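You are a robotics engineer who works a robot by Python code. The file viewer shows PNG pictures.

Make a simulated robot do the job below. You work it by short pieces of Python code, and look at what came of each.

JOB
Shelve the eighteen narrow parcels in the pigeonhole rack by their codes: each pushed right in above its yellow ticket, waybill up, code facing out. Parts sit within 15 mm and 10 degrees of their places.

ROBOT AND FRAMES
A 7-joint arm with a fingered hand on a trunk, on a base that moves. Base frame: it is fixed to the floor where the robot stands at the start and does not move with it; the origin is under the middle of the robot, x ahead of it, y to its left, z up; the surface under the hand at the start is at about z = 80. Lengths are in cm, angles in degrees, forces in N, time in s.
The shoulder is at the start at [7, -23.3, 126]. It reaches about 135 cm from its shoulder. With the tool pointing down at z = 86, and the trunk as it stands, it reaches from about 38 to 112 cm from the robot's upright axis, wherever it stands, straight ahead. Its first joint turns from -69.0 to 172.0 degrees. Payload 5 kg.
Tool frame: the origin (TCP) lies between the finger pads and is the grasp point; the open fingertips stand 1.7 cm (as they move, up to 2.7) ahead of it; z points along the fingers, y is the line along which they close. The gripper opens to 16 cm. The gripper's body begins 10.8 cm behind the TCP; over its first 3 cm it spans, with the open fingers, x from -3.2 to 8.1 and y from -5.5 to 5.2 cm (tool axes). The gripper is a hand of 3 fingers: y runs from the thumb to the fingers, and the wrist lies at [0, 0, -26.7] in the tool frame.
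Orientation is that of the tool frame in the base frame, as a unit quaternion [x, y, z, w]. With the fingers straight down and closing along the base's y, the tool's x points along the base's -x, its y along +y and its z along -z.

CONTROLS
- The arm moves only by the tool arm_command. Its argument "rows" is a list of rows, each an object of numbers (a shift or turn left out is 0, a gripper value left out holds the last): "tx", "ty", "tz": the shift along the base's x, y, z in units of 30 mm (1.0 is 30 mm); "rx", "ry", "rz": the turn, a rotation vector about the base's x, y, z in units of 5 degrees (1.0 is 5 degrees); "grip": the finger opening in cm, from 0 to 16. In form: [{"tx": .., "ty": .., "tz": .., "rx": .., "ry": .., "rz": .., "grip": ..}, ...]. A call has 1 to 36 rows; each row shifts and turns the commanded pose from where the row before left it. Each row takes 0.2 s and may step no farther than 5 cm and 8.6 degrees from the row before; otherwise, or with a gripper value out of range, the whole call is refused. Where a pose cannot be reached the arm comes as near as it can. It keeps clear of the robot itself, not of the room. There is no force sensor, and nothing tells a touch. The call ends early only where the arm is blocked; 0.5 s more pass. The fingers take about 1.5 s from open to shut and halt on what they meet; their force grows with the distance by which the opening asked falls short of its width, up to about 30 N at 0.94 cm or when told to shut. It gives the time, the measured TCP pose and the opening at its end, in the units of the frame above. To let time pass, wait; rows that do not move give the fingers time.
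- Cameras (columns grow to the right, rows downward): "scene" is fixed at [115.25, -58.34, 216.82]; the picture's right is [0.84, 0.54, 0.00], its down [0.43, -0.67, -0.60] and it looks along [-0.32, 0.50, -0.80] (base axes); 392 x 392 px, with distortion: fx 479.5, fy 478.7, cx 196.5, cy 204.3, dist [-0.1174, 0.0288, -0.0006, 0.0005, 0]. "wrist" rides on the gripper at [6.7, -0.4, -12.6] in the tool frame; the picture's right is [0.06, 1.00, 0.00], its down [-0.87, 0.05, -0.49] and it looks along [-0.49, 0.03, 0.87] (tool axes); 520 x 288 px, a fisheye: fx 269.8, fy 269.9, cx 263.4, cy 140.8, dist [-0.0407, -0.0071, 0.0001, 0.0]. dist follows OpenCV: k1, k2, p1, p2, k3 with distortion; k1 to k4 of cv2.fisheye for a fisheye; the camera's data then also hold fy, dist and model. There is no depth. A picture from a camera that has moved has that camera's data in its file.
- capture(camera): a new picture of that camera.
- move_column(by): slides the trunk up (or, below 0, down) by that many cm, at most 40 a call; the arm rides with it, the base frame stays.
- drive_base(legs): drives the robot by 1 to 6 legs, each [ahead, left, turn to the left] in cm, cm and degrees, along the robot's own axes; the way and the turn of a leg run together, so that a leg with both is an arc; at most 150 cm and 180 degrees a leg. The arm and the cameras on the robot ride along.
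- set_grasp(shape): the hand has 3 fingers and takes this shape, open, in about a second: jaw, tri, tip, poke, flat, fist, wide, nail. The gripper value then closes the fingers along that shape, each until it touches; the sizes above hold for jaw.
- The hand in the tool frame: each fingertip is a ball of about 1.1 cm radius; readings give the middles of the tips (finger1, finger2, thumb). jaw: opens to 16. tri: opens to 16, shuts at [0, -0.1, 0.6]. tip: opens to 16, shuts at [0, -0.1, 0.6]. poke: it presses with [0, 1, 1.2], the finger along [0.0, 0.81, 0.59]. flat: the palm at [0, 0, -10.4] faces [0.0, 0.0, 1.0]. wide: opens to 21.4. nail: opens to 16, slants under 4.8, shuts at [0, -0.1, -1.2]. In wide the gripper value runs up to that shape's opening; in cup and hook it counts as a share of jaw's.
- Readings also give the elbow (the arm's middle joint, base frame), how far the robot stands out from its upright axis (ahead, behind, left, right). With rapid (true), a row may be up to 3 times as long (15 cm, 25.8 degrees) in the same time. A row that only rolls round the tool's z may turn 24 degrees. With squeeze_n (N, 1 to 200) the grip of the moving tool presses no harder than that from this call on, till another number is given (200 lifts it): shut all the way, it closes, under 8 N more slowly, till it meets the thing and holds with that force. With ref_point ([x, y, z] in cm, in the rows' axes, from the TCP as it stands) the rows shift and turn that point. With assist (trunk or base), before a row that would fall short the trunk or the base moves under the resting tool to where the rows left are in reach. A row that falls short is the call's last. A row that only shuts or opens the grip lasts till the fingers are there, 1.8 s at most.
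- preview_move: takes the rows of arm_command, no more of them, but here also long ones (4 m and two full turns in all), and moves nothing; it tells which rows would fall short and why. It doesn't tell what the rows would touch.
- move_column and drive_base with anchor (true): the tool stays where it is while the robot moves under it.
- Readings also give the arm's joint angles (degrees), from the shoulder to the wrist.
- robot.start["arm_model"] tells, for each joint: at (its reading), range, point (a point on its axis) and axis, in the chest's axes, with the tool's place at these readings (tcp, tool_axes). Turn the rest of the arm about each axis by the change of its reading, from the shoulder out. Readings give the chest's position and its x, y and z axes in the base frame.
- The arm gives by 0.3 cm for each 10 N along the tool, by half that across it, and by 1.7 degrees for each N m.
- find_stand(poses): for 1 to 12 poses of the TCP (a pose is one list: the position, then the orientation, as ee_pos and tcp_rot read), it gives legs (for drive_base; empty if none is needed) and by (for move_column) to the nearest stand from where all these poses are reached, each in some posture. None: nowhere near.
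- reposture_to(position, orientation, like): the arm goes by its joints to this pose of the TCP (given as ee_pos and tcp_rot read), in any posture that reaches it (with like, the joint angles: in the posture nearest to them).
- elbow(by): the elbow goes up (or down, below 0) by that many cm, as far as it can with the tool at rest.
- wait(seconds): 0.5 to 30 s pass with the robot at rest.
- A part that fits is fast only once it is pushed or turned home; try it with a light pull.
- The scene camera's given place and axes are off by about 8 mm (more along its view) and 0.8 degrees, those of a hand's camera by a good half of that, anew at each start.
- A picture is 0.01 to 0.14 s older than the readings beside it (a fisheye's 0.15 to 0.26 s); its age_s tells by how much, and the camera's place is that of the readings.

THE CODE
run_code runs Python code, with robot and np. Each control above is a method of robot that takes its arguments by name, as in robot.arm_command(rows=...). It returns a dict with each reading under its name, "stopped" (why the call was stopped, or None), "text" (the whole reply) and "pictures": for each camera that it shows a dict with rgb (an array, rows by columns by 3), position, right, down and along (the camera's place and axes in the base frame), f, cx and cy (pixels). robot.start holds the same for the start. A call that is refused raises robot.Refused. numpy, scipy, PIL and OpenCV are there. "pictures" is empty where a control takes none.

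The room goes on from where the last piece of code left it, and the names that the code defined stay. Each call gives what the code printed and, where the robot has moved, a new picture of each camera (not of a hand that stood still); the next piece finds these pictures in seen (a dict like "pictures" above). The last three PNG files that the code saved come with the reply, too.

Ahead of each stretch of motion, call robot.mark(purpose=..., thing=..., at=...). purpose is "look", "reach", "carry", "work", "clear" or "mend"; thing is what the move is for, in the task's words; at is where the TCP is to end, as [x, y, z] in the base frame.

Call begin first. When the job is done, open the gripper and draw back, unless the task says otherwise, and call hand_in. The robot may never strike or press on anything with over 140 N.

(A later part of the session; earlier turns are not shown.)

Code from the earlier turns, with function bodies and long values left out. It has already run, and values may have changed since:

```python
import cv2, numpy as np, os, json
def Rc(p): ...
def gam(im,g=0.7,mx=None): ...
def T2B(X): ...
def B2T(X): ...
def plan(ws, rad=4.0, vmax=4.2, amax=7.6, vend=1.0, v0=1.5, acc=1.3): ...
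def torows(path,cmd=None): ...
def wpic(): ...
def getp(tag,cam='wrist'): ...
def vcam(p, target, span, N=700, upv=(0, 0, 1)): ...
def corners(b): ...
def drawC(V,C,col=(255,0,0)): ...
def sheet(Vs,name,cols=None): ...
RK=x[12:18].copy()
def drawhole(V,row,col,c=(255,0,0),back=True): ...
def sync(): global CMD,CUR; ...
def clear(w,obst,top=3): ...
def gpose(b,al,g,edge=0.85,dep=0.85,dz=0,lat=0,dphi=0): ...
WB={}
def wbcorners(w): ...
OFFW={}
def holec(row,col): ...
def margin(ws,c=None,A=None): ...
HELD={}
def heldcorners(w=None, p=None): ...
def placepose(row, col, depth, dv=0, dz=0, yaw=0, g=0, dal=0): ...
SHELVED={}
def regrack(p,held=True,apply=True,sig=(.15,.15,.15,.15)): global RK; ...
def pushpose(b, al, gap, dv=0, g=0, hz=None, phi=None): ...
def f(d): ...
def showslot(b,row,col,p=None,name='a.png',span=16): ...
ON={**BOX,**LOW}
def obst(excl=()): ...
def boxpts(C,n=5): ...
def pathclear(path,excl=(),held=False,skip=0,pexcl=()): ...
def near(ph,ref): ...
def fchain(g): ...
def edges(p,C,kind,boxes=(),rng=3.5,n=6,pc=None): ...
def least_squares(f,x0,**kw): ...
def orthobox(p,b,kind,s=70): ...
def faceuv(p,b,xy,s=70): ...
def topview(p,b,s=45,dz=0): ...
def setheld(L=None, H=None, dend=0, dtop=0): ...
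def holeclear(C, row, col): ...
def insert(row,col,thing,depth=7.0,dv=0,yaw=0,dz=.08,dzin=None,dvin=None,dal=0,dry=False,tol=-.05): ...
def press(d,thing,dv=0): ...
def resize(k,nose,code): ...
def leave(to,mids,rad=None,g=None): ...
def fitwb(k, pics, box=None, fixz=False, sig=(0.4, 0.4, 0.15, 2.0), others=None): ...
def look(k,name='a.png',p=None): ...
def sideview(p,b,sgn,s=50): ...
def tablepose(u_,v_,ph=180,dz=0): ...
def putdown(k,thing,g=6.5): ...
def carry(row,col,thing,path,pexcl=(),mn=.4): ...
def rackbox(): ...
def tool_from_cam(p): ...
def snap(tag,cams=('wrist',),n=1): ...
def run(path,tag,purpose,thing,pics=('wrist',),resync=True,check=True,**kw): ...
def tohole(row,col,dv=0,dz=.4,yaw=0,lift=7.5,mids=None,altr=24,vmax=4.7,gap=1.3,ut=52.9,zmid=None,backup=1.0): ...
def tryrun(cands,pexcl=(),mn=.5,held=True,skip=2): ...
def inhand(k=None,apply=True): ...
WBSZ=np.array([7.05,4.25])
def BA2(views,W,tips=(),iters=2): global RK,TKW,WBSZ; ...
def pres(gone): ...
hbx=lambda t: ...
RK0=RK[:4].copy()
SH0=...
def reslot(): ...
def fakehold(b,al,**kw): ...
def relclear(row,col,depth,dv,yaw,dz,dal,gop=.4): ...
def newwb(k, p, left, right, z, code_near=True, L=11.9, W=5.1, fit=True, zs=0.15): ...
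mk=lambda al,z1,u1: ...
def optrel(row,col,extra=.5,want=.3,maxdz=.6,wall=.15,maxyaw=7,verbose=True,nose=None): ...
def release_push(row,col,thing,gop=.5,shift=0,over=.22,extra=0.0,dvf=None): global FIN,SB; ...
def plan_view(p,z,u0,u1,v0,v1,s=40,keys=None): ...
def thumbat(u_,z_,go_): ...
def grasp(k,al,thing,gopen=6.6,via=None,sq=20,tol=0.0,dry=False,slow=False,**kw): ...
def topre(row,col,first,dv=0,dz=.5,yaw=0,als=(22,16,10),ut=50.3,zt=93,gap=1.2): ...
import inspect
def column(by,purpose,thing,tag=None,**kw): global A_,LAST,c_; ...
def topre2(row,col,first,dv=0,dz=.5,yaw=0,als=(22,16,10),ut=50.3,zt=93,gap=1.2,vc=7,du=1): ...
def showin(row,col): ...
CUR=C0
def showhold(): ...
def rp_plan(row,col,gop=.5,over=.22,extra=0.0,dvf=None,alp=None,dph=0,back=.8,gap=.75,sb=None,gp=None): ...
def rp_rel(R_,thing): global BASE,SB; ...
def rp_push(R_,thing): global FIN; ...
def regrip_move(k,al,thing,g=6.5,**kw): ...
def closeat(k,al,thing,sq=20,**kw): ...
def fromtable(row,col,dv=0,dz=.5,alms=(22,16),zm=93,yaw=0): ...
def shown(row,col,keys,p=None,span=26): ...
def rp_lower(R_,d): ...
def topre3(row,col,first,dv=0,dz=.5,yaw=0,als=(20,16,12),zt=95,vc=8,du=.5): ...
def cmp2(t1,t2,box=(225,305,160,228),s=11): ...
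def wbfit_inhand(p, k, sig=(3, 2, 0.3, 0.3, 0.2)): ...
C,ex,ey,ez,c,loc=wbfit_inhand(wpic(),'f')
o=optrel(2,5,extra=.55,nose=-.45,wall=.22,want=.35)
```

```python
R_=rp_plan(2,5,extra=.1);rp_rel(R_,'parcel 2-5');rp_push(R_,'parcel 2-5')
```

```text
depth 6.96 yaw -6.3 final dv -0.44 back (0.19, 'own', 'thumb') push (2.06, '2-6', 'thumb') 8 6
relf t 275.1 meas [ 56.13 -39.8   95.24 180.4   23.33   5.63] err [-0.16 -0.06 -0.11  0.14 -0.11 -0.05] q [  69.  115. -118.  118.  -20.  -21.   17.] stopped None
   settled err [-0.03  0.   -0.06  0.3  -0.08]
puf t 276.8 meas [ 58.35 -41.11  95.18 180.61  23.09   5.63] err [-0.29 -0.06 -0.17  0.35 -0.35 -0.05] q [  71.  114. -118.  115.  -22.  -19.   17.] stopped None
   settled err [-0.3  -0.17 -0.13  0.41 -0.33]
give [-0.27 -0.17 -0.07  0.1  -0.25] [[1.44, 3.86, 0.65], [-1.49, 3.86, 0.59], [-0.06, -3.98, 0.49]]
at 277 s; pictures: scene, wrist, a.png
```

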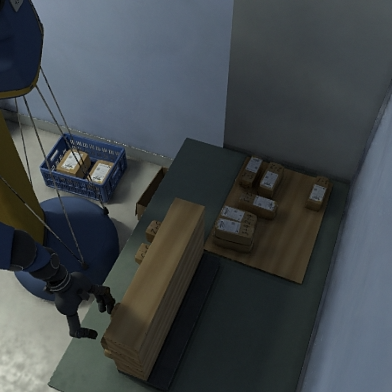

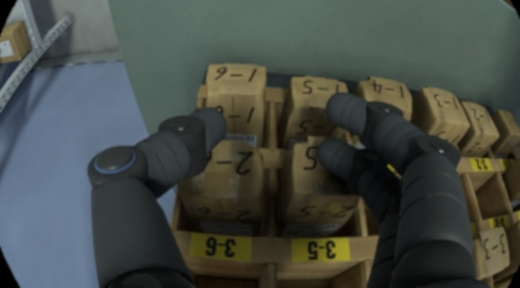

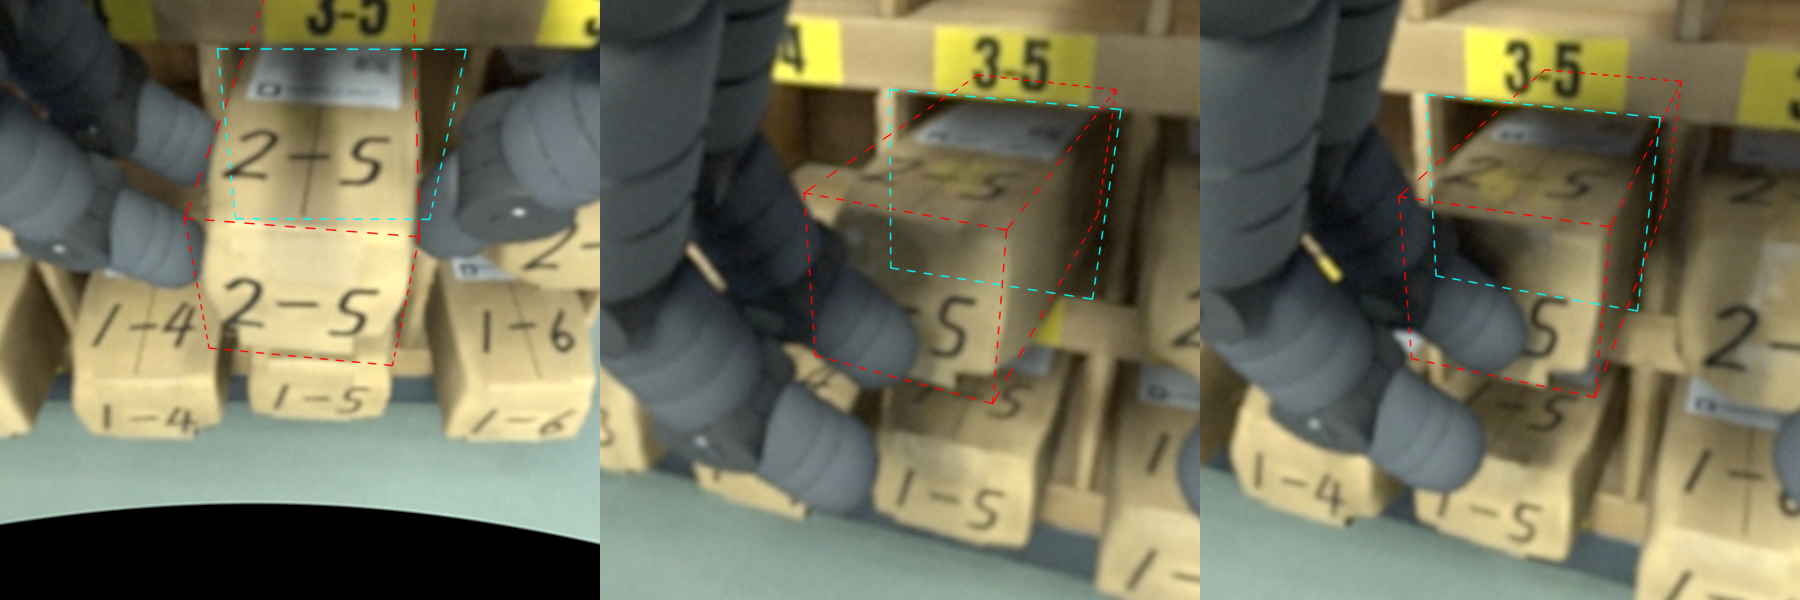

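```python
s=list(SH0['2-5']);s[5]=-.28;SH0['2-5']=tuple(s)
RK[:4]=RK0;rackbox();reslot();sync()
H0=dict(HELD)
for al in (18,22,28):
    fakehold(ON['H'],al);print(al,clear(gpose(ON['H'],al,6.5),obst(('H',))));optrel(3,4,extra=.55,nose=.45,wall=.2,want=.35)
HELD.clear();HELD.update(H0)
al=22;ON['H'][2]=366.1
to=gpose(ON['H'],al,6.5,dz=5.5);g=gpose(ON['H'],al,6.5)
mids=[[51.5,-28,97,180,21,6.5],[52,7,98,190,16,6.5],[72,15,101,270,14,6.5]]
path=leave(to,[np.array(m,float) for m in mids]);print(len(path),pathclear(path[1:]))
rows,_=torows(np.vstack([path,(to+g)/2,g]));print(len(rows),robot.preview_move(rows=rows[:36])['text'][:300]);print(path)
```

```text
18 [(1.61, 'G', 'thumb'), (2.5, 'h', 'rear'), (3.07, 'h', 'thumb')]
3-4 depth 6.42 dv,yaw,dz,dal [-0.23  4.45  0.05 -0.  ] nose 0.42 clear {'3-3': 0.36, 'rack': 0.82} gaps [0.54 0.58 0.05 1.02]
22 [(1.51, 'G', 'thumb'), (2.32, 'h', 'rear'), (2.98, 'h', 'thumb')]
3-4 depth 6.42 dv,yaw,dz,dal [-0.22  4.36  0.05 -0.03] nose 0.42 clear {'3-3': 0.35, 'rack': 0.89} gaps [0.54 0.59 0.05 1.02]
28 [(1.37, 'G', 'thumb'), (2.08, 'h', 'rear'), (2.86, 'h', 'thumb')]
3-4 depth 6.42 dv,yaw,dz,dal [-0.23  4.24  0.05 -0.15] nose 0.39 clear {'3-3': 0.35} gaps [0.56 0.58 0.03 1.02]
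clearance [('2-5', (1.73, 'front')), ('H', (2.88, 'rear')), ('2-6', (3.97, 'thumb')), ('rack', (5.49, 'rear')), ('2-1', (7.6, 'front'))]
35 1.73
37 every row is in reach
fingertips at the last pose, as now bent (base frame): [[85.2, 19.4, 91.1], [82.5, 18.7, 92.3], [81.5, 26.5, 91.8]]
[[ 56.86 -41.21  95.36 180.67  23.11   5.68]
 [ 54.89 -39.69  95.69 180.59  22.87   5.77]
 [ 53.77 -35.84  96.12 180.39  22.25   6.01]
 [ 52.64 -31.39  96.58 180.34  21.55   6.26]
 [ 51.96 -26.84  96.91 180.82  20.86   6.41]
 [ 51.66 -22.25  97.14 181.73  20.18   6.48]
 [ 51.65 -17.63  97.3  182.96  19.52   6.5 ]
 [ 51.71 -13.02  97.43 184.28  18.86   6.5 ]
 [ 51.78  -8.41  97.56 185.6   18.2    6.5 ]
 [ 51.85  -3.79  97.69 186.92  17.54   6.5 ]
 [ 52.04   0.81  97.84 188.72  16.88   6.5 ]
 [ 53.02   5.29  98.1  193.58  16.2    6.5 ]
 [ 54.92   7.98  98.43 201.62  15.73   6.5 ]
 [ 56.92   8.97  98.74 209.67  15.51   6.5 ]
 [ 58.93   9.77  99.04 217.72  15.31   6.5 ]
 [ 60.94  10.58  99.34 225.77  15.11   6.5 ]
 [ 62.95  11.38  99.64 233.82  14.9    6.5 ]
 [ 64.97  12.19  99.95 241.87  14.7    6.5 ]
 [ 66.98  12.99 100.25 249.92  14.5    6.5 ]
 [ 68.99  13.8  100.55 257.97  14.3    6.5 ]
 [ 70.97  14.53 100.82 266.02  14.14   6.5 ]
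 [ 72.54  14.52 100.71 274.07  14.37   6.5 ]
 [ 73.72  13.77 100.24 282.09  15.01   6.5 ]
 [ 74.86  12.95  99.73 290.12  15.67   6.5 ]
 [ 76.    12.13  99.23 298.14  16.34   6.5 ]
 [ 77.14  11.31  98.72 306.17  17.01   6.5 ]
 [ 78.28  10.49  98.21 314.19  17.68   6.5 ]
 [ 79.42   9.68  97.71 322.22  18.35   6.5 ]
 [ 80.56   8.86  97.2  330.24  19.02   6.5 ]
 [ 81.7    8.04  96.7  338.27  19.68   6.5 ]
 [ 82.84   7.22  96.19 346.29  20.35   6.5 ]
 [ 83.98   6.4   95.68 354.32  21.02   6.5 ]
 [ 84.86   5.77  95.3  360.47  21.53   6.5 ]
 [ 85.42   5.37  95.05 364.39  21.86   6.5 ]
 [ 85.66   5.2   94.94 366.1   22.     6.5 ]]
at 277 s; pictures: scene, wrist
```

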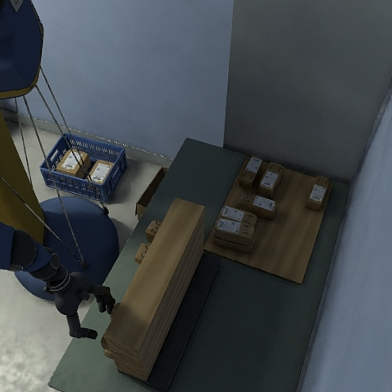

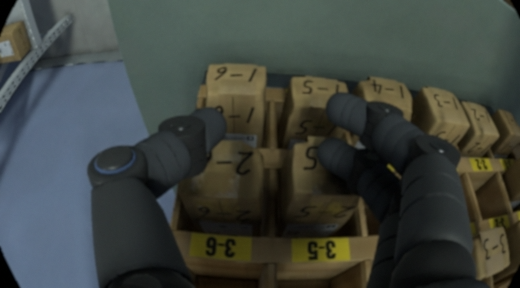

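```python
c=[]
for ph in (222,208,190):
    mids=[[51.5,-28,97,182,21,6.5],[52,7,98,ph,16,6.5],[72,15,101,(ph+366)/2-4,14,6.5]]
    c.append(leave(to,[np.array(m,float) for m in mids]))
path=tryrun(c,mn=1.5,held=False,skip=1)
run(path,'preH','reach','parcel 3-4')
print(WB['H']);WB['H'][3]=near(WB['H'][3],366)
fitwb('H',[wpic()],sig=(.4,.4,.15,2));print(ON['H']);look('H')
```

```text
clearance [('2-5', (1.75, 'front')), ('H', (2.88, 'rear')), ('2-6', (3.97, 'thumb')), ('rack', (4.17, 'cam')), ('2-1', (6.07, 'thumb'))]
31 every row is in reach
fingertips at the last pose, as now bent (base frame): [[85.2, 19.5, 93.9], [82.6, 18.8, 95.0], [81.5, 26.6, 94.6]]
preH t 283.5 meas [ 86.03   5.55  95.06 366.07  22.47   6.39] err [ 0.38  0.35  0.12 -0.03  0.47 -0.11] q [  89.   41. -130.   60.  -71.   34. -140.] stopped None
   settled err [0.13 0.5  0.09 0.06 0.38]
[79.86  4.58 90.3   6.1   6.97  4.19]
waybill H shift [-0.11  0.01  0.03  0.04] sd [0.08 0.02 0.07 0.47] n 36 med 0.17
[ 81.71   4.8  366.13  11.75   5.1   85.35  90.32]
at 283 s; pictures: scene, wrist, a.png
```

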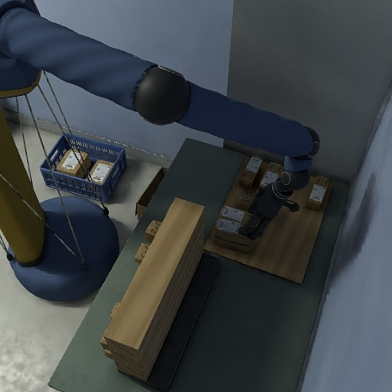

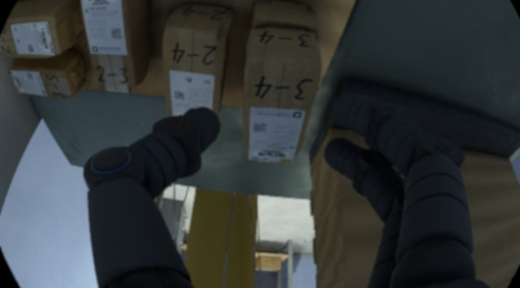

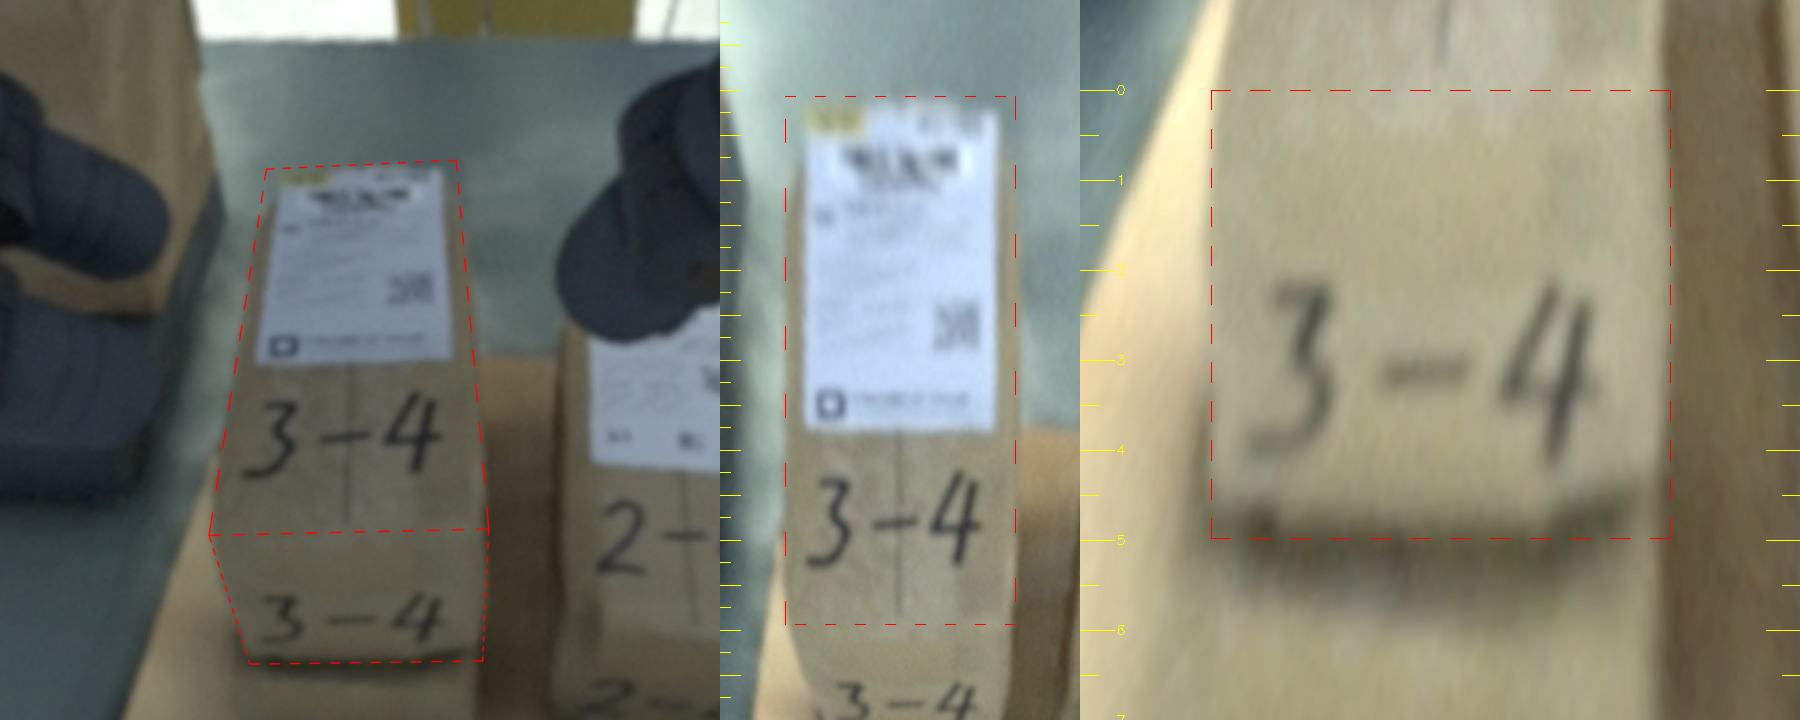

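```python
resize('H',0,.1);ON['H'][4]=5.2
grasp('H',22,'parcel 3-4',gopen=6.6,edge=.9,dep=.88);showhold()
g=CUR.copy();pre=placepose(3,4,-1.2,-.05,.5,0);pre[3]=near(pre[3],180);u1=50.0
cands=[]
for phm,alm,zm in ((200,16,101),(190,14,100),(185,10,99)):
    ws=[CUR,[g[0],g[1]+.5,g[2]+5,g[3]-4,22,0],[72,15,101,278,16,0],[52.5,11,zm,phm,alm,0],[u1,-4,zm+1.5,181,alm,0],[u1,pre[1]+.3,pre[2]+.1,pre[3],pre[4]-1,0],pre]
    cands.append(plan(ws,rad=[3,9,7,7,2],vmax=4.7,amax=8.3))
path=tryrun(cands,mn=1.1);print(len(path))
```

```text
clearance [('H', (0.68, 'rear'))]
hH t 286.7 meas [ 85.76   4.91  89.37 366.21  21.77   4.89] err [ 0.16 -0.31 -0.07  0.07 -0.23  4.89] q [  85.   40. -130.   57.  -67.   33. -139.] stopped None
   settled err [-0.05 -0.19 -0.04  0.03 -0.27]
[[1.48, 3.46, 0.6], [-1.47, 3.44, 0.62], [0.03, -3.64, 0.4]]
{'k': 'H', 'al': np.float64(21.732153443627272), 'ax': np.float64(3.787170853486652), 'lat': 0.0, 'dz': np.float64(-4.042558125797143), 'L': np.float64(11.85), 'W': 4.9399999999999995, 'H': np.float64(4.9731044745797135), 'pitch': 0.0, 'dphi': 0.0} lat before 0.18277762113883556
clearance [('rack', (1.2, 'parcel')), ('3-3', (1.99, 'parcel')), ('2-1', (2.0, 'parcel')), ('3-2', (2.05, 'parcel')), ('G', (2.39, 'parcel'))]
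33 every row is in reach
fingertips at the last pose, as now bent (base frame): [[57.8, -14.8, 104.5], [60.5, -14.2, 105.6], [60.6, -21.5, 105.2]]
33
at 287 s; pictures: scene, wrist, a.png
```

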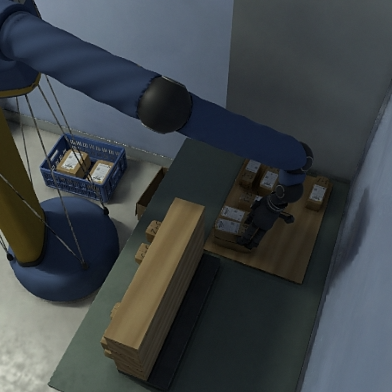

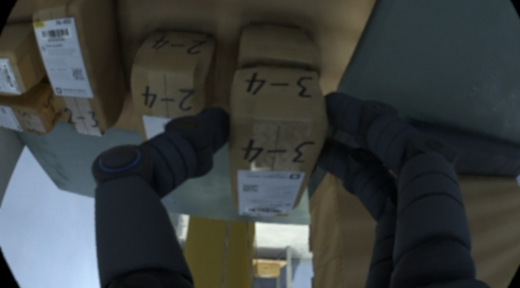

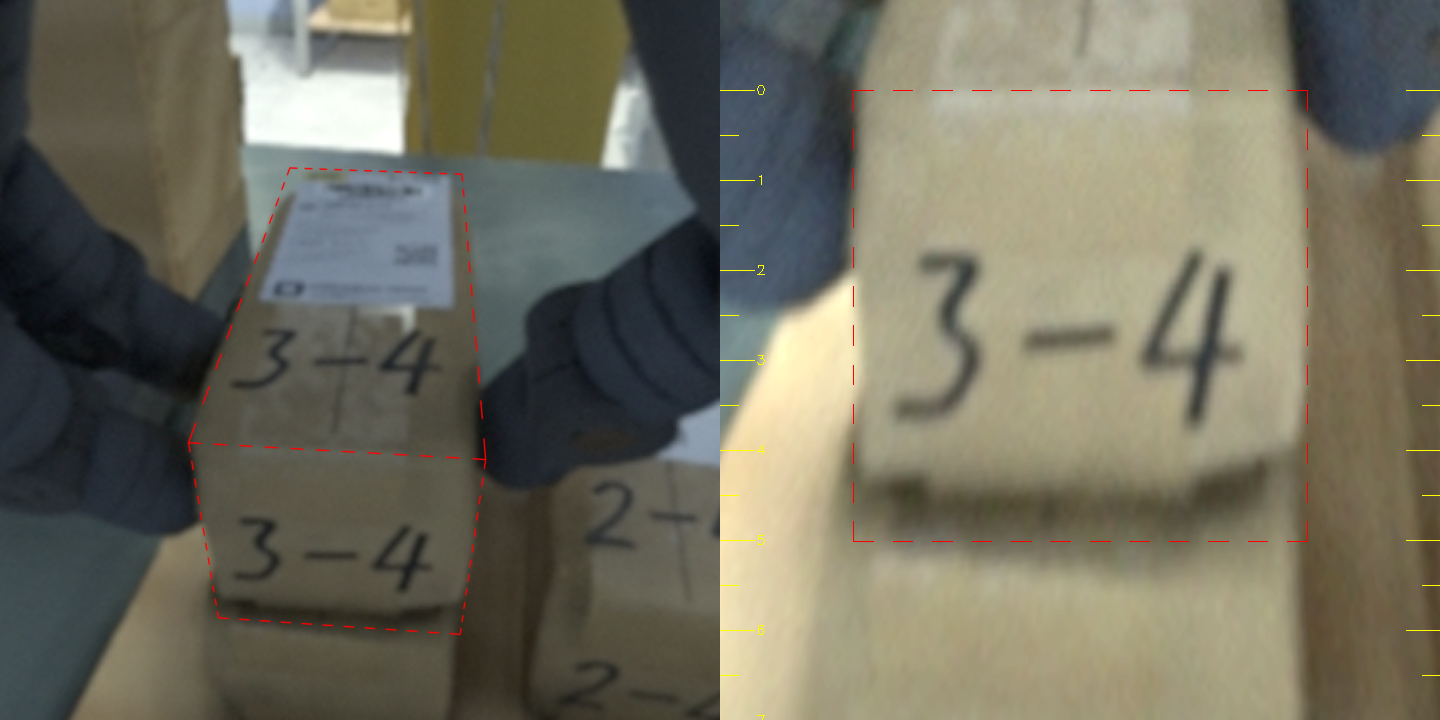

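```python
carry(3,4,'parcel 3-4',path);H1=dict(HELD);inhand();cmp2('hH','piH')
```

```text
33 rows
clearance [('rack', (1.2, 'parcel')), ('3-3', (1.99, 'parcel')), ('2-1', (2.0, 'parcel')), ('3-2', (2.05, 'parcel')), ('G', (2.39, 'parcel'))]
piH t 294.5 meas [ 54.75 -29.78 105.51 180.34  22.13   4.9 ] err [ 0.19  0.   -0.    0.    0.4   4.9 ] q [  80.  119. -110.  132.  -46.  -28.   31.] stopped None
   settled err [ 0.19 -0.1   0.05 -0.1   0.38]
[[1.48, 3.46, 0.6], [-1.47, 3.44, 0.62], [0.03, -3.64, 0.4]]
too few tickets 0
at grip: waybill along/lat/z/yaw [-0.11 -0.17  0.02 -0.3 ] size [6.96 4.18] edges [4 7 6 8]
since grip: nose-down, yaw, dx,dy,dz [ 0.64 -0.04  0.    0.01 -0.02] edges [6 8 8 8]
in hand: yaw -0.37 lat at TCP 0.03 waybill centre [ 5.93 -0.01  0.87] model top 0.93 model centre 5.81
at 295 s; pictures: scene, wrist, a.png, b.png
```

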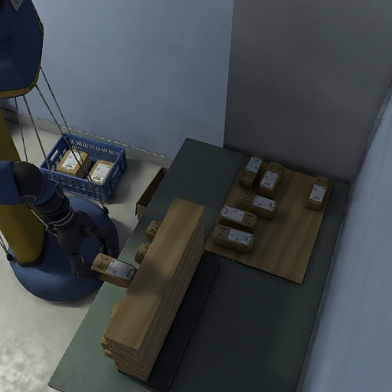

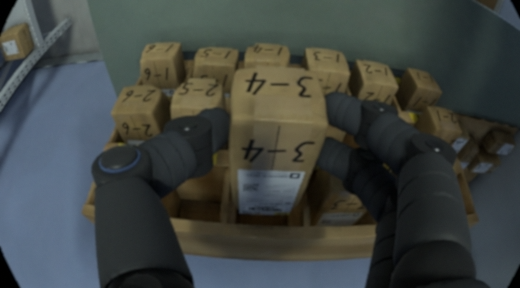

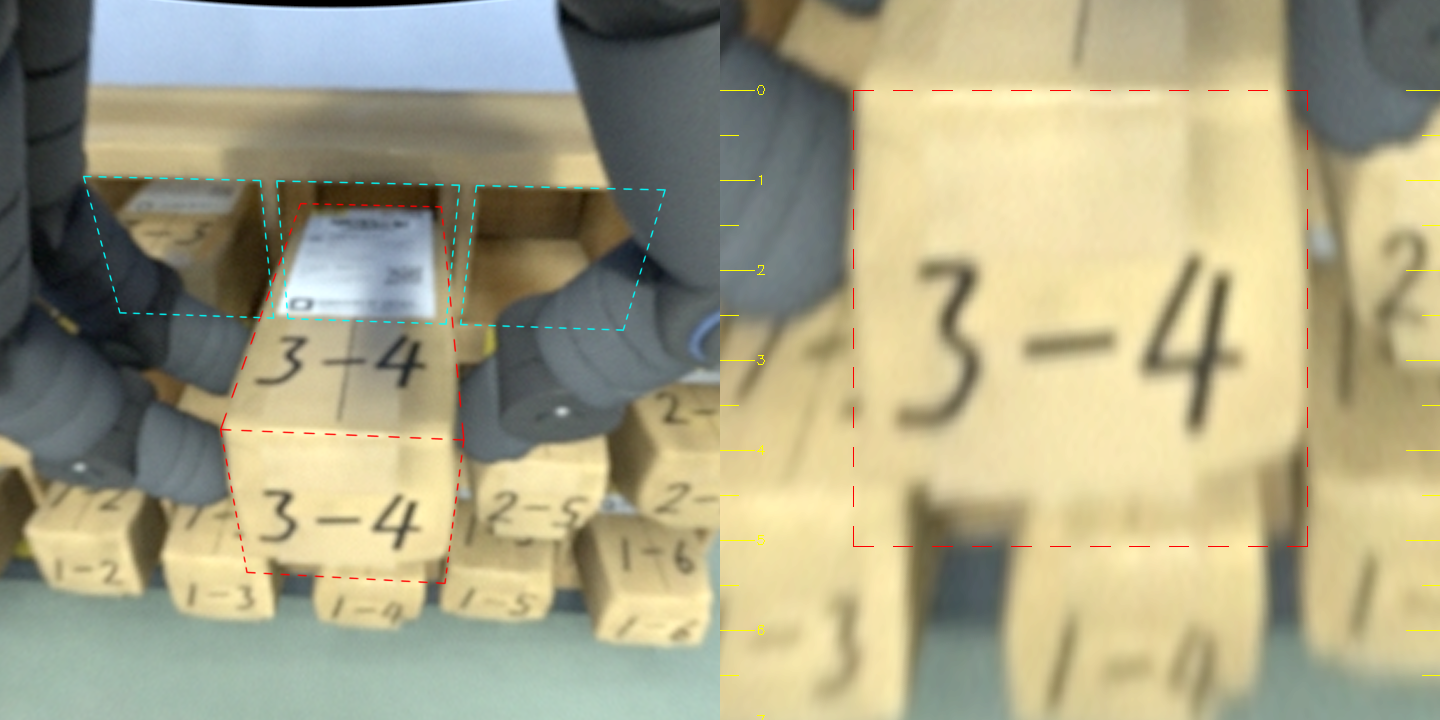

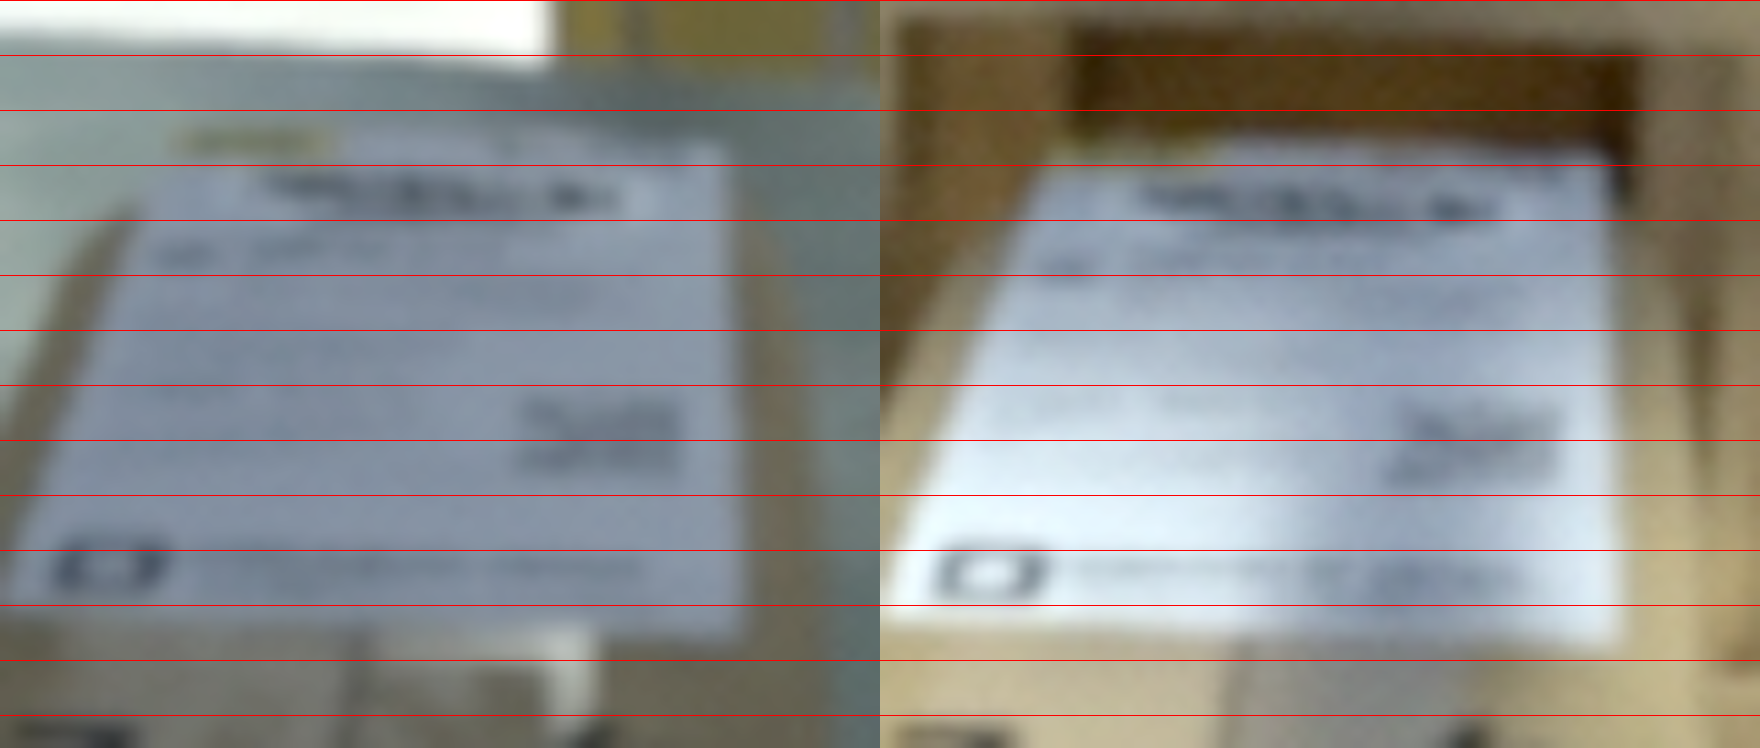

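```python
setheld(H=4.7);HELD['W']=5.15
p=wpic();V=vcam(p,T2B(holec(3,4)+[0,0,4]),18,1100)
V0=V['rgb'].copy()
for c_n in (3,4,5): drawhole(V,3,c_n,(0,255,255),False)
drawC(V,heldcorners(p=p));drawC(V,corners(SHELVED['3-3']))
sheet([V['rgb'][200:900]],'a.png');sheet([V0[200:900]],'b.png')
o=optrel(3,4,extra=.55,nose=.45,wall=.25,want=.35)
```

```text
3-4 depth 6.47 dv,yaw,dz,dal [-0.35  5.02  0.05 -0.17] nose 0.39 clear {'3-3': 0.35, 'rack': 0.98} gaps [0.56 0.42 0.03 1.27]
at 295 s; pictures: a.png, b.png
```

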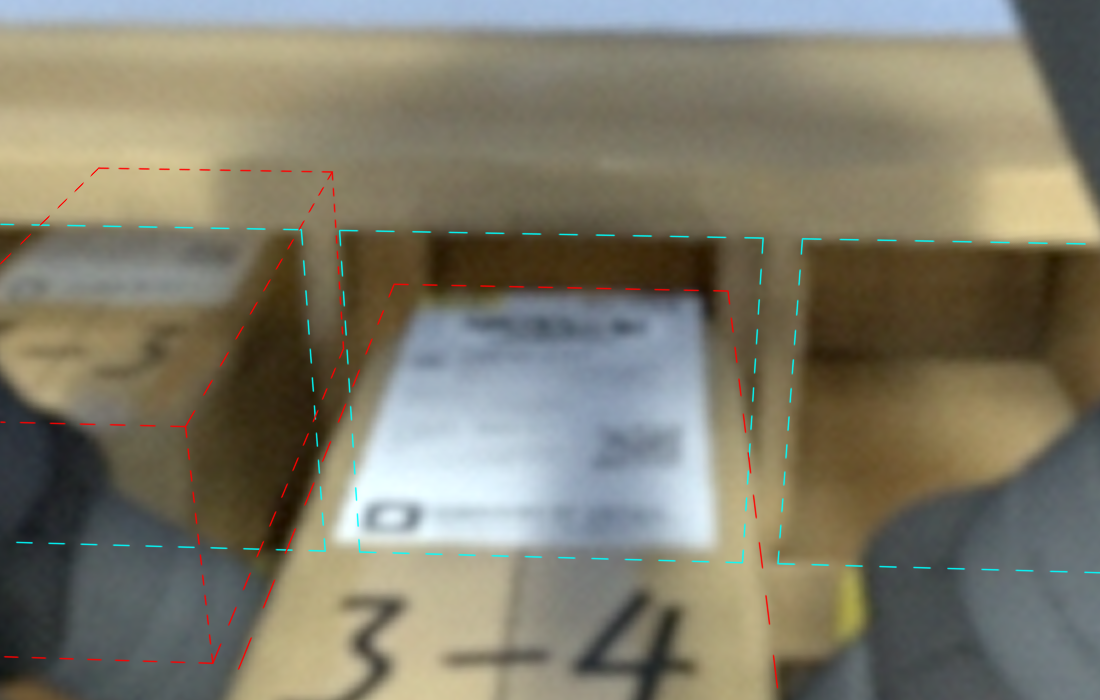

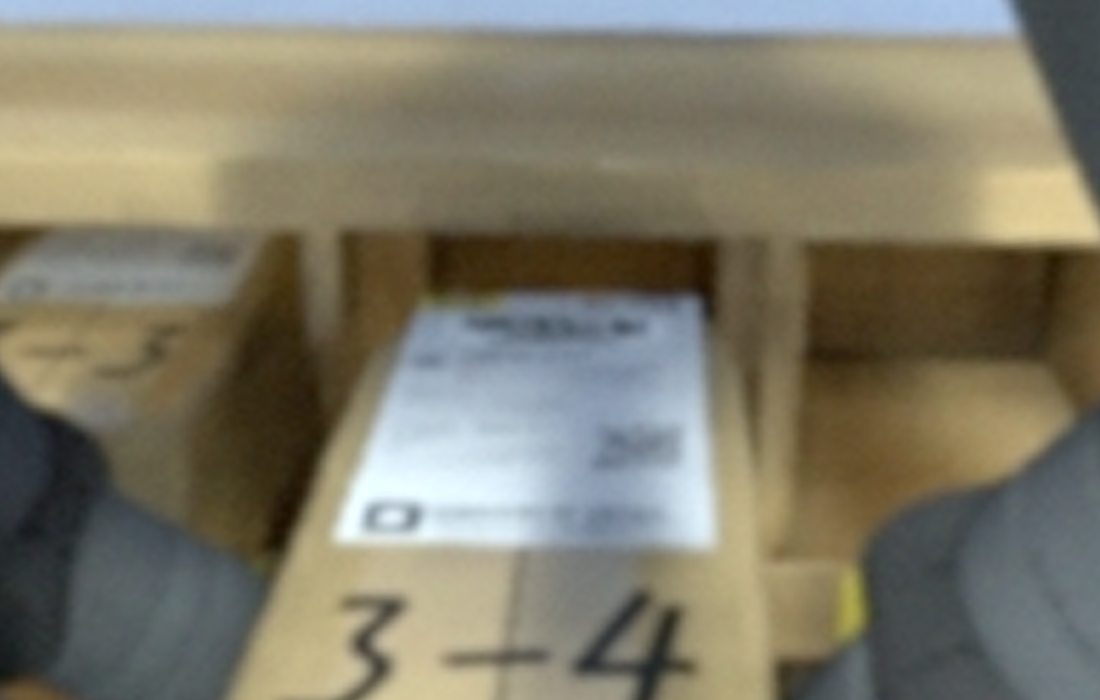

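```python
o['dz']=.15;o['dal']=0
insert(3,4,'parcel 3-4',**o);showin(3,4)
R_=rp_plan(3,4,dvf=.45)
```

```text
hole gaps L,R,floor,ceil [0.56 0.42 0.15 0.77]
clearance [('3-3', (0.55, 'front')), ('rack', (0.98, 'front')), ('2-5', (3.75, 'parcel'))]
open [(0.37, '3-3', 'front'), (1.0, 'rack', 'front'), (1.41, '3-3', 'rear'), (1.65, 'rack', 'thumb')]
inH t 297.0 meas [ 61.96 -30.3  104.98 185.66  22.27   4.9 ] err [-0.17  0.06  0.1  -0.07 -0.1   4.9 ] q [  81.  114. -108.  125.  -46.  -22.   25.] stopped None
   settled err [0.07 0.07 0.08 0.01 0.07]
depth 6.52 yaw 5.0 final dv 0.45 back (0.15, 'own', 'front') push (2.77, '3-3', 'front') 7 6
at 297 s; pictures: scene, wrist, a.png
```

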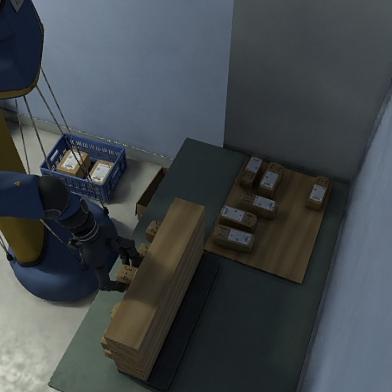

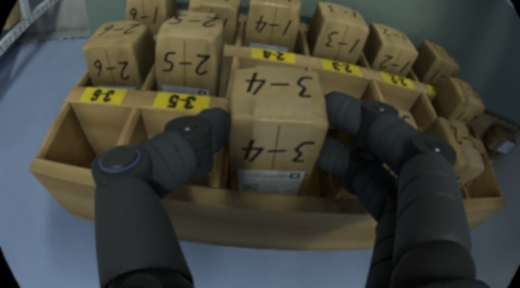

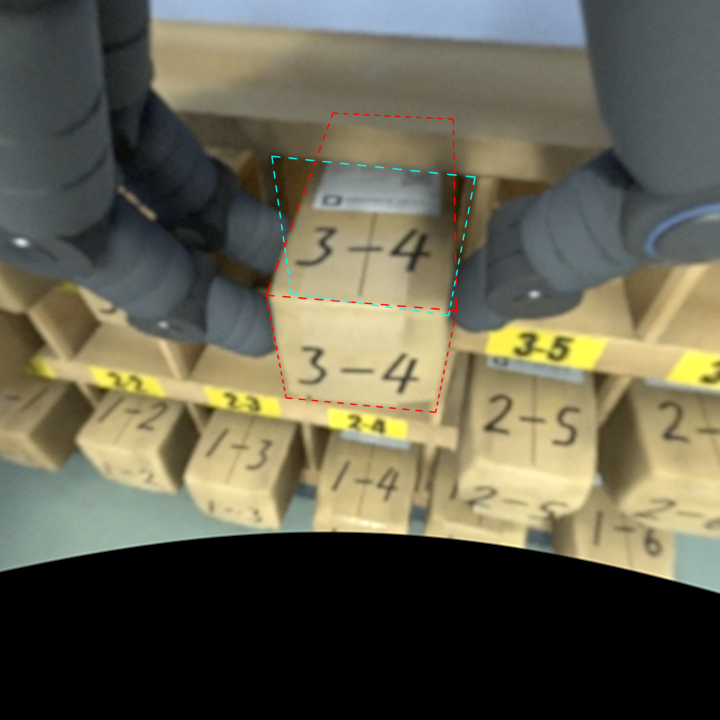

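```python
rp_rel(R_,'parcel 3-4');rp_push(R_,'parcel 3-4')
```

```text
relH t 299.8 meas [ 56.8  -34.36 103.45 180.29  22.17   5.65] err [ 0.06  0.04  0.15 -0.05 -0.2   0.  ] q [  80.  120. -111.  126.  -42.  -24.   24.] stopped None
   settled err [ 0.01  0.    0.1  -0.01 -0.29]
puH t 301.3 meas [ 59.24 -33.02 103.42 180.47  21.92   5.61] err [-0.3   0.04  0.12  0.14 -0.45 -0.04] q [  80.  116. -110.  125.  -43.  -24.   27.] stopped None
   settled err [-0.1  -0.08  0.08  0.21 -0.49]
give [-0.11 -0.08 -0.02  0.21 -0.2 ] [[1.54, 3.86, 0.57], [-1.57, 3.81, 0.56], [-0.03, -3.93, 0.54]]
at 301 s; pictures: scene, wrist, a.png
```

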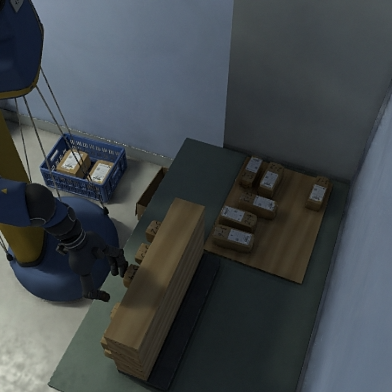

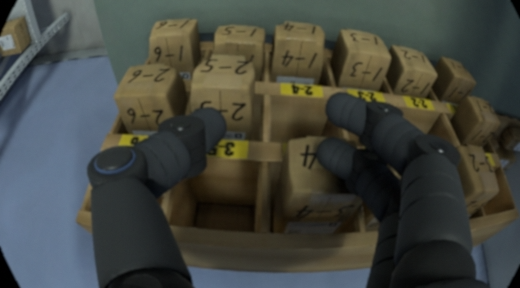

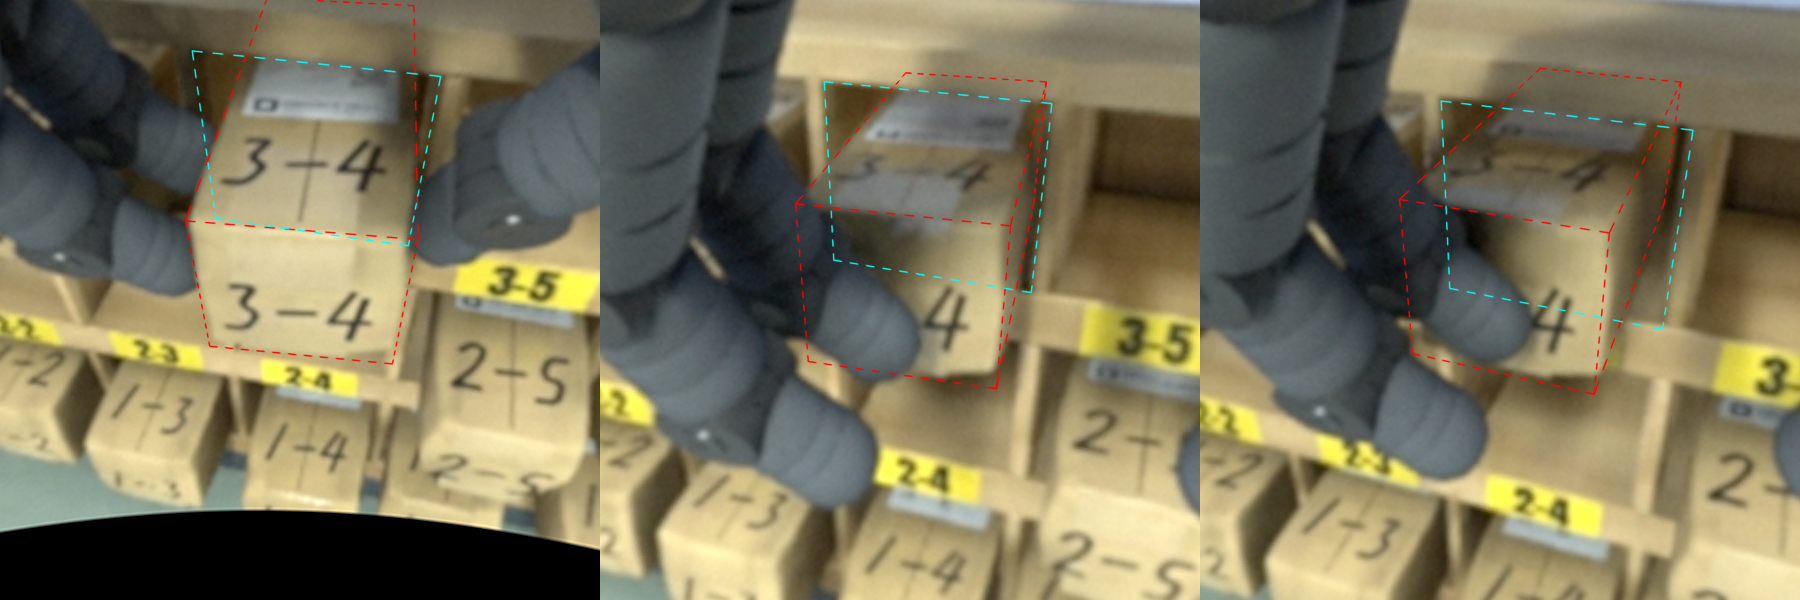

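```python
RK[:4]=RK0;rackbox();reslot();sync()
ON['h'][:]=[82.2,4.73,185,12.8,5.1,80.9,85.6]
H0=dict(HELD);S0=dict(SH0)
print('A with b',clear(gpose(ON['A'],22,6.0),obst(('A',))));print('A without b',clear(gpose(ON['A'],22,6.3),obst(('A','b'))))
print('h',clear(gpose(ON['h'],22,6.0),obst(('h',))))
print('G',[clear(gpose(ON['G'],al,6.2),obst(('G','h','b','A')),2) for al in (22,34)])
print('e',[clear(gpose(ON['e'],al,6.2),obst(('e','G','h','b','A')),2) for al in (22,40)])
print('e with G',[clear(gpose(ON['e'],al,5.9),obst(('e','h','b','A')),2) for al in (22,40)])
for al in (22,28,34,40):
    fakehold(ON['G'],al);print(al,'margin',margin([gpose(np.r_[ON['G'][:2],358,ON['G'][3:]],al,6)])[0],end=' ');optrel(2,4,extra=.45,wall=.2,want=.3)
for v_ in (24,33):
    bb=np.array([62,v_,180,12.85,5.35,80.1,85.1]);print(v_,margin([gpose(bb,al,6) for al in (22,36,44)])[0])
HELD.clear();HELD.update(H0)
```

```text
A with b [(-1.24, 'b', 'thumb'), (1.09, 'board', 'rear'), (1.65, 'board', 'thumb')]
A without b [(1.09, 'board', 'rear'), (1.65, 'board', 'thumb'), (1.89, 'table', 'rear')]
h [(-0.57, 'G', 'rear'), (-0.44, 'G', 'front'), (0.86, 'rack', 'thumb')]
G [[(-0.03, 'e', 'thumb'), (2.36, 'board', 'rear')], [(-0.24, 'e', 'thumb'), (1.8, 'board', 'rear')]]
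e [[(1.91, 'board', 'rear'), (2.48, 'board', 'thumb')], [(1.11, 'board', 'rear'), (1.91, 'table', 'rear')]]
e with G [[(-0.49, 'G', 'thumb'), (1.91, 'board', 'rear')], [(-0.89, 'G', 'thumb'), (1.11, 'board', 'rear')]]
22 margin [13.76] 2-4 depth 6.28 dv,yaw,dz,dal [0.09 6.03 0.13 0.49] nose 0.97 clear {'3-3': -0.87, '2-5': -0.59, '3-4': 0.8} gaps [-0.01  0.82  0.13  0.22]
28 margin [11.92] 2-4 depth 6.28 dv,yaw,dz,dal [0.37 2.89 0.09 0.5 ] nose 0.79 clear {'3-3': -0.68, '2-5': -0.34} gaps [0.04 1.09 0.09 0.26]
34 margin [-0.93] 2-4 depth 6.28 dv,yaw,dz,dal [0.62 0.23 0.06 0.5 ] nose 0.65 clear {'3-3': -0.39, '2-5': -0.11} gaps [0.08 1.34 0.06 0.29]
40 margin [2.8] 2-4 depth 6.28 dv,yaw,dz,dal [ 0.61 -1.55  0.06  0.5 ] nose 0.38 clear {'3-3': -0.02, '2-5': -0.06} gaps [0.11 1.17 0.06 0.29]
24 [23.19 28.44 25.51]
33 [21.29 24.95 22.51]
at 301 s; pictures: none, as the robot has not moved
```

```python
for v_ in (27,30,33):
    bb=np.array([62,v_,180,12.85,5.35,80.1,85.1]);ob={'pb':bb}
    g=gpose(bb,44,6.6);to=gpose(bb,44,6.6,dz=5.5)
    path=leave(to,[np.array(m,float) for m in [[52,-18,96,180,22,6.6],[51.5,6,93,180,24,6.6]]])
    rows,_=torows(np.vstack([path,(to+g)/2,g]))
    print(v_,robot.preview_move(rows=rows)['text'][:120].split('\n')[0],clear(gpose(ON['e'],40,6.5),ob,1),clear(gpose(ON['A'],22,6.5),ob,1))
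b=ON['b']
for lat in (0,-.15,-.3): print(lat,clear(gpose(b,1,6.1,edge=3.5,dep=.72,lat=lat),obst(),3))
to=gpose(b,1,6.1,edge=3.5,dep=.72,lat=-.2,dz=5.5);g=gpose(b,1,6.1,edge=3.5,dep=.72,lat=-.2)
mids=[[52,-24,103,178,19,6.1],[52.5,7,99,160,14,6.1],[72,25,97,118,5,6.1]]
path=leave(to,[np.array(m,float) for m in mids]);print(len(path),pathclear(path[1:]))
rows,_=torows(np.vstack([path,(to+g)/2,g]));print(robot.preview_move(rows=rows)['text'][:300])
```

```text
27 every row is in reach [(3.92, 'pb', 'cam')] [(3.03, 'pb', 'rear')]
30 every row is in reach [(6.0, 'pb', 'cam')] [(3.03, 'pb', 'rear')]
33 every row is in reach [(7.07, 'pb', 'rear')] [(3.41, 'pb', 'rear')]
0 [(-0.19, 'A', 'thumb'), (0.37, 'b', 'thumb'), (0.38, 'b', 'front')]
-0.15 [(-0.06, 'A', 'thumb'), (0.23, 'b', 'thumb'), (0.53, 'b', 'front')]
-0.3 [(0.07, 'A', 'thumb'), (0.07, 'b', 'thumb'), (0.68, 'b', 'front')]
clearance [('3-4', (1.71, 'front')), ('shelf', (2.11, 'cam')), ('3-3', (3.63, 'front')), ('b', (3.84, 'thumb')), ('3-2', (6.44, 'front'))]
22 1.71
every row is in reach
fingertips at the last pose, as now bent (base frame): [[81.3, 53.9, 85.1], [81.6, 51.0, 85.2], [73.8, 51.5, 85.3]]
at 301 s; pictures: scene, wrist
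```

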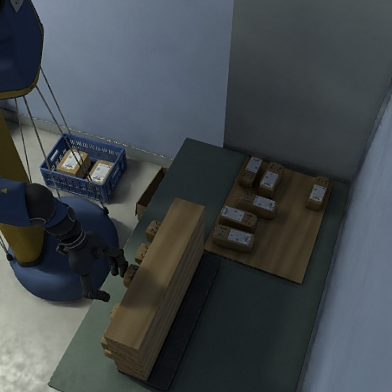

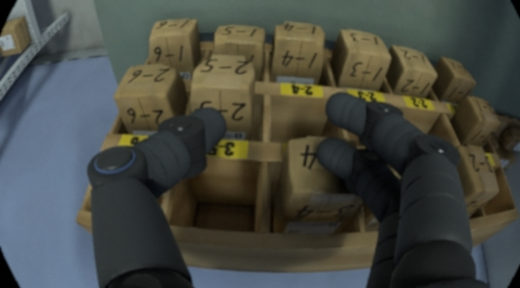

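```python
run(path,'preb','reach','parcel 2-2')
p=wpic()
for k in 'bA': fitwb(k,[p],sig=(.4,.4,.12,2));print(ON[k])
sheet([plan_view(p,85.5,70,100,20,44,s=36)],'b.png');look('b')
```

```text
preb t 306.4 meas [86.71 35.07 91.16 85.33  1.28  6.09] err [ 0.08  0.2  -0.12 -0.02  0.28 -0.01] q [  79.   28. -104.   62.  -70.   -0.  158.] stopped None
   settled err [-0.03  0.14 -0.1  -0.24  0.24]
waybill b shift [ 0.04  0.    0.17 -0.05] sd [0.01 0.04 0.07 0.4 ] n 36 med 0.18
[86.36 33.45 85.3  12.85  5.35 80.9  86.1 ]
waybill A shift [-0.07 -0.11 -0.   -0.22] sd [0.03 0.02 0.07 0.47] n 27 med 0.18
[ 78.66  34.97 -93.71  12.65   5.25  80.7   85.04]
at 306 s; pictures: scene, wrist, b.png, a.png
```

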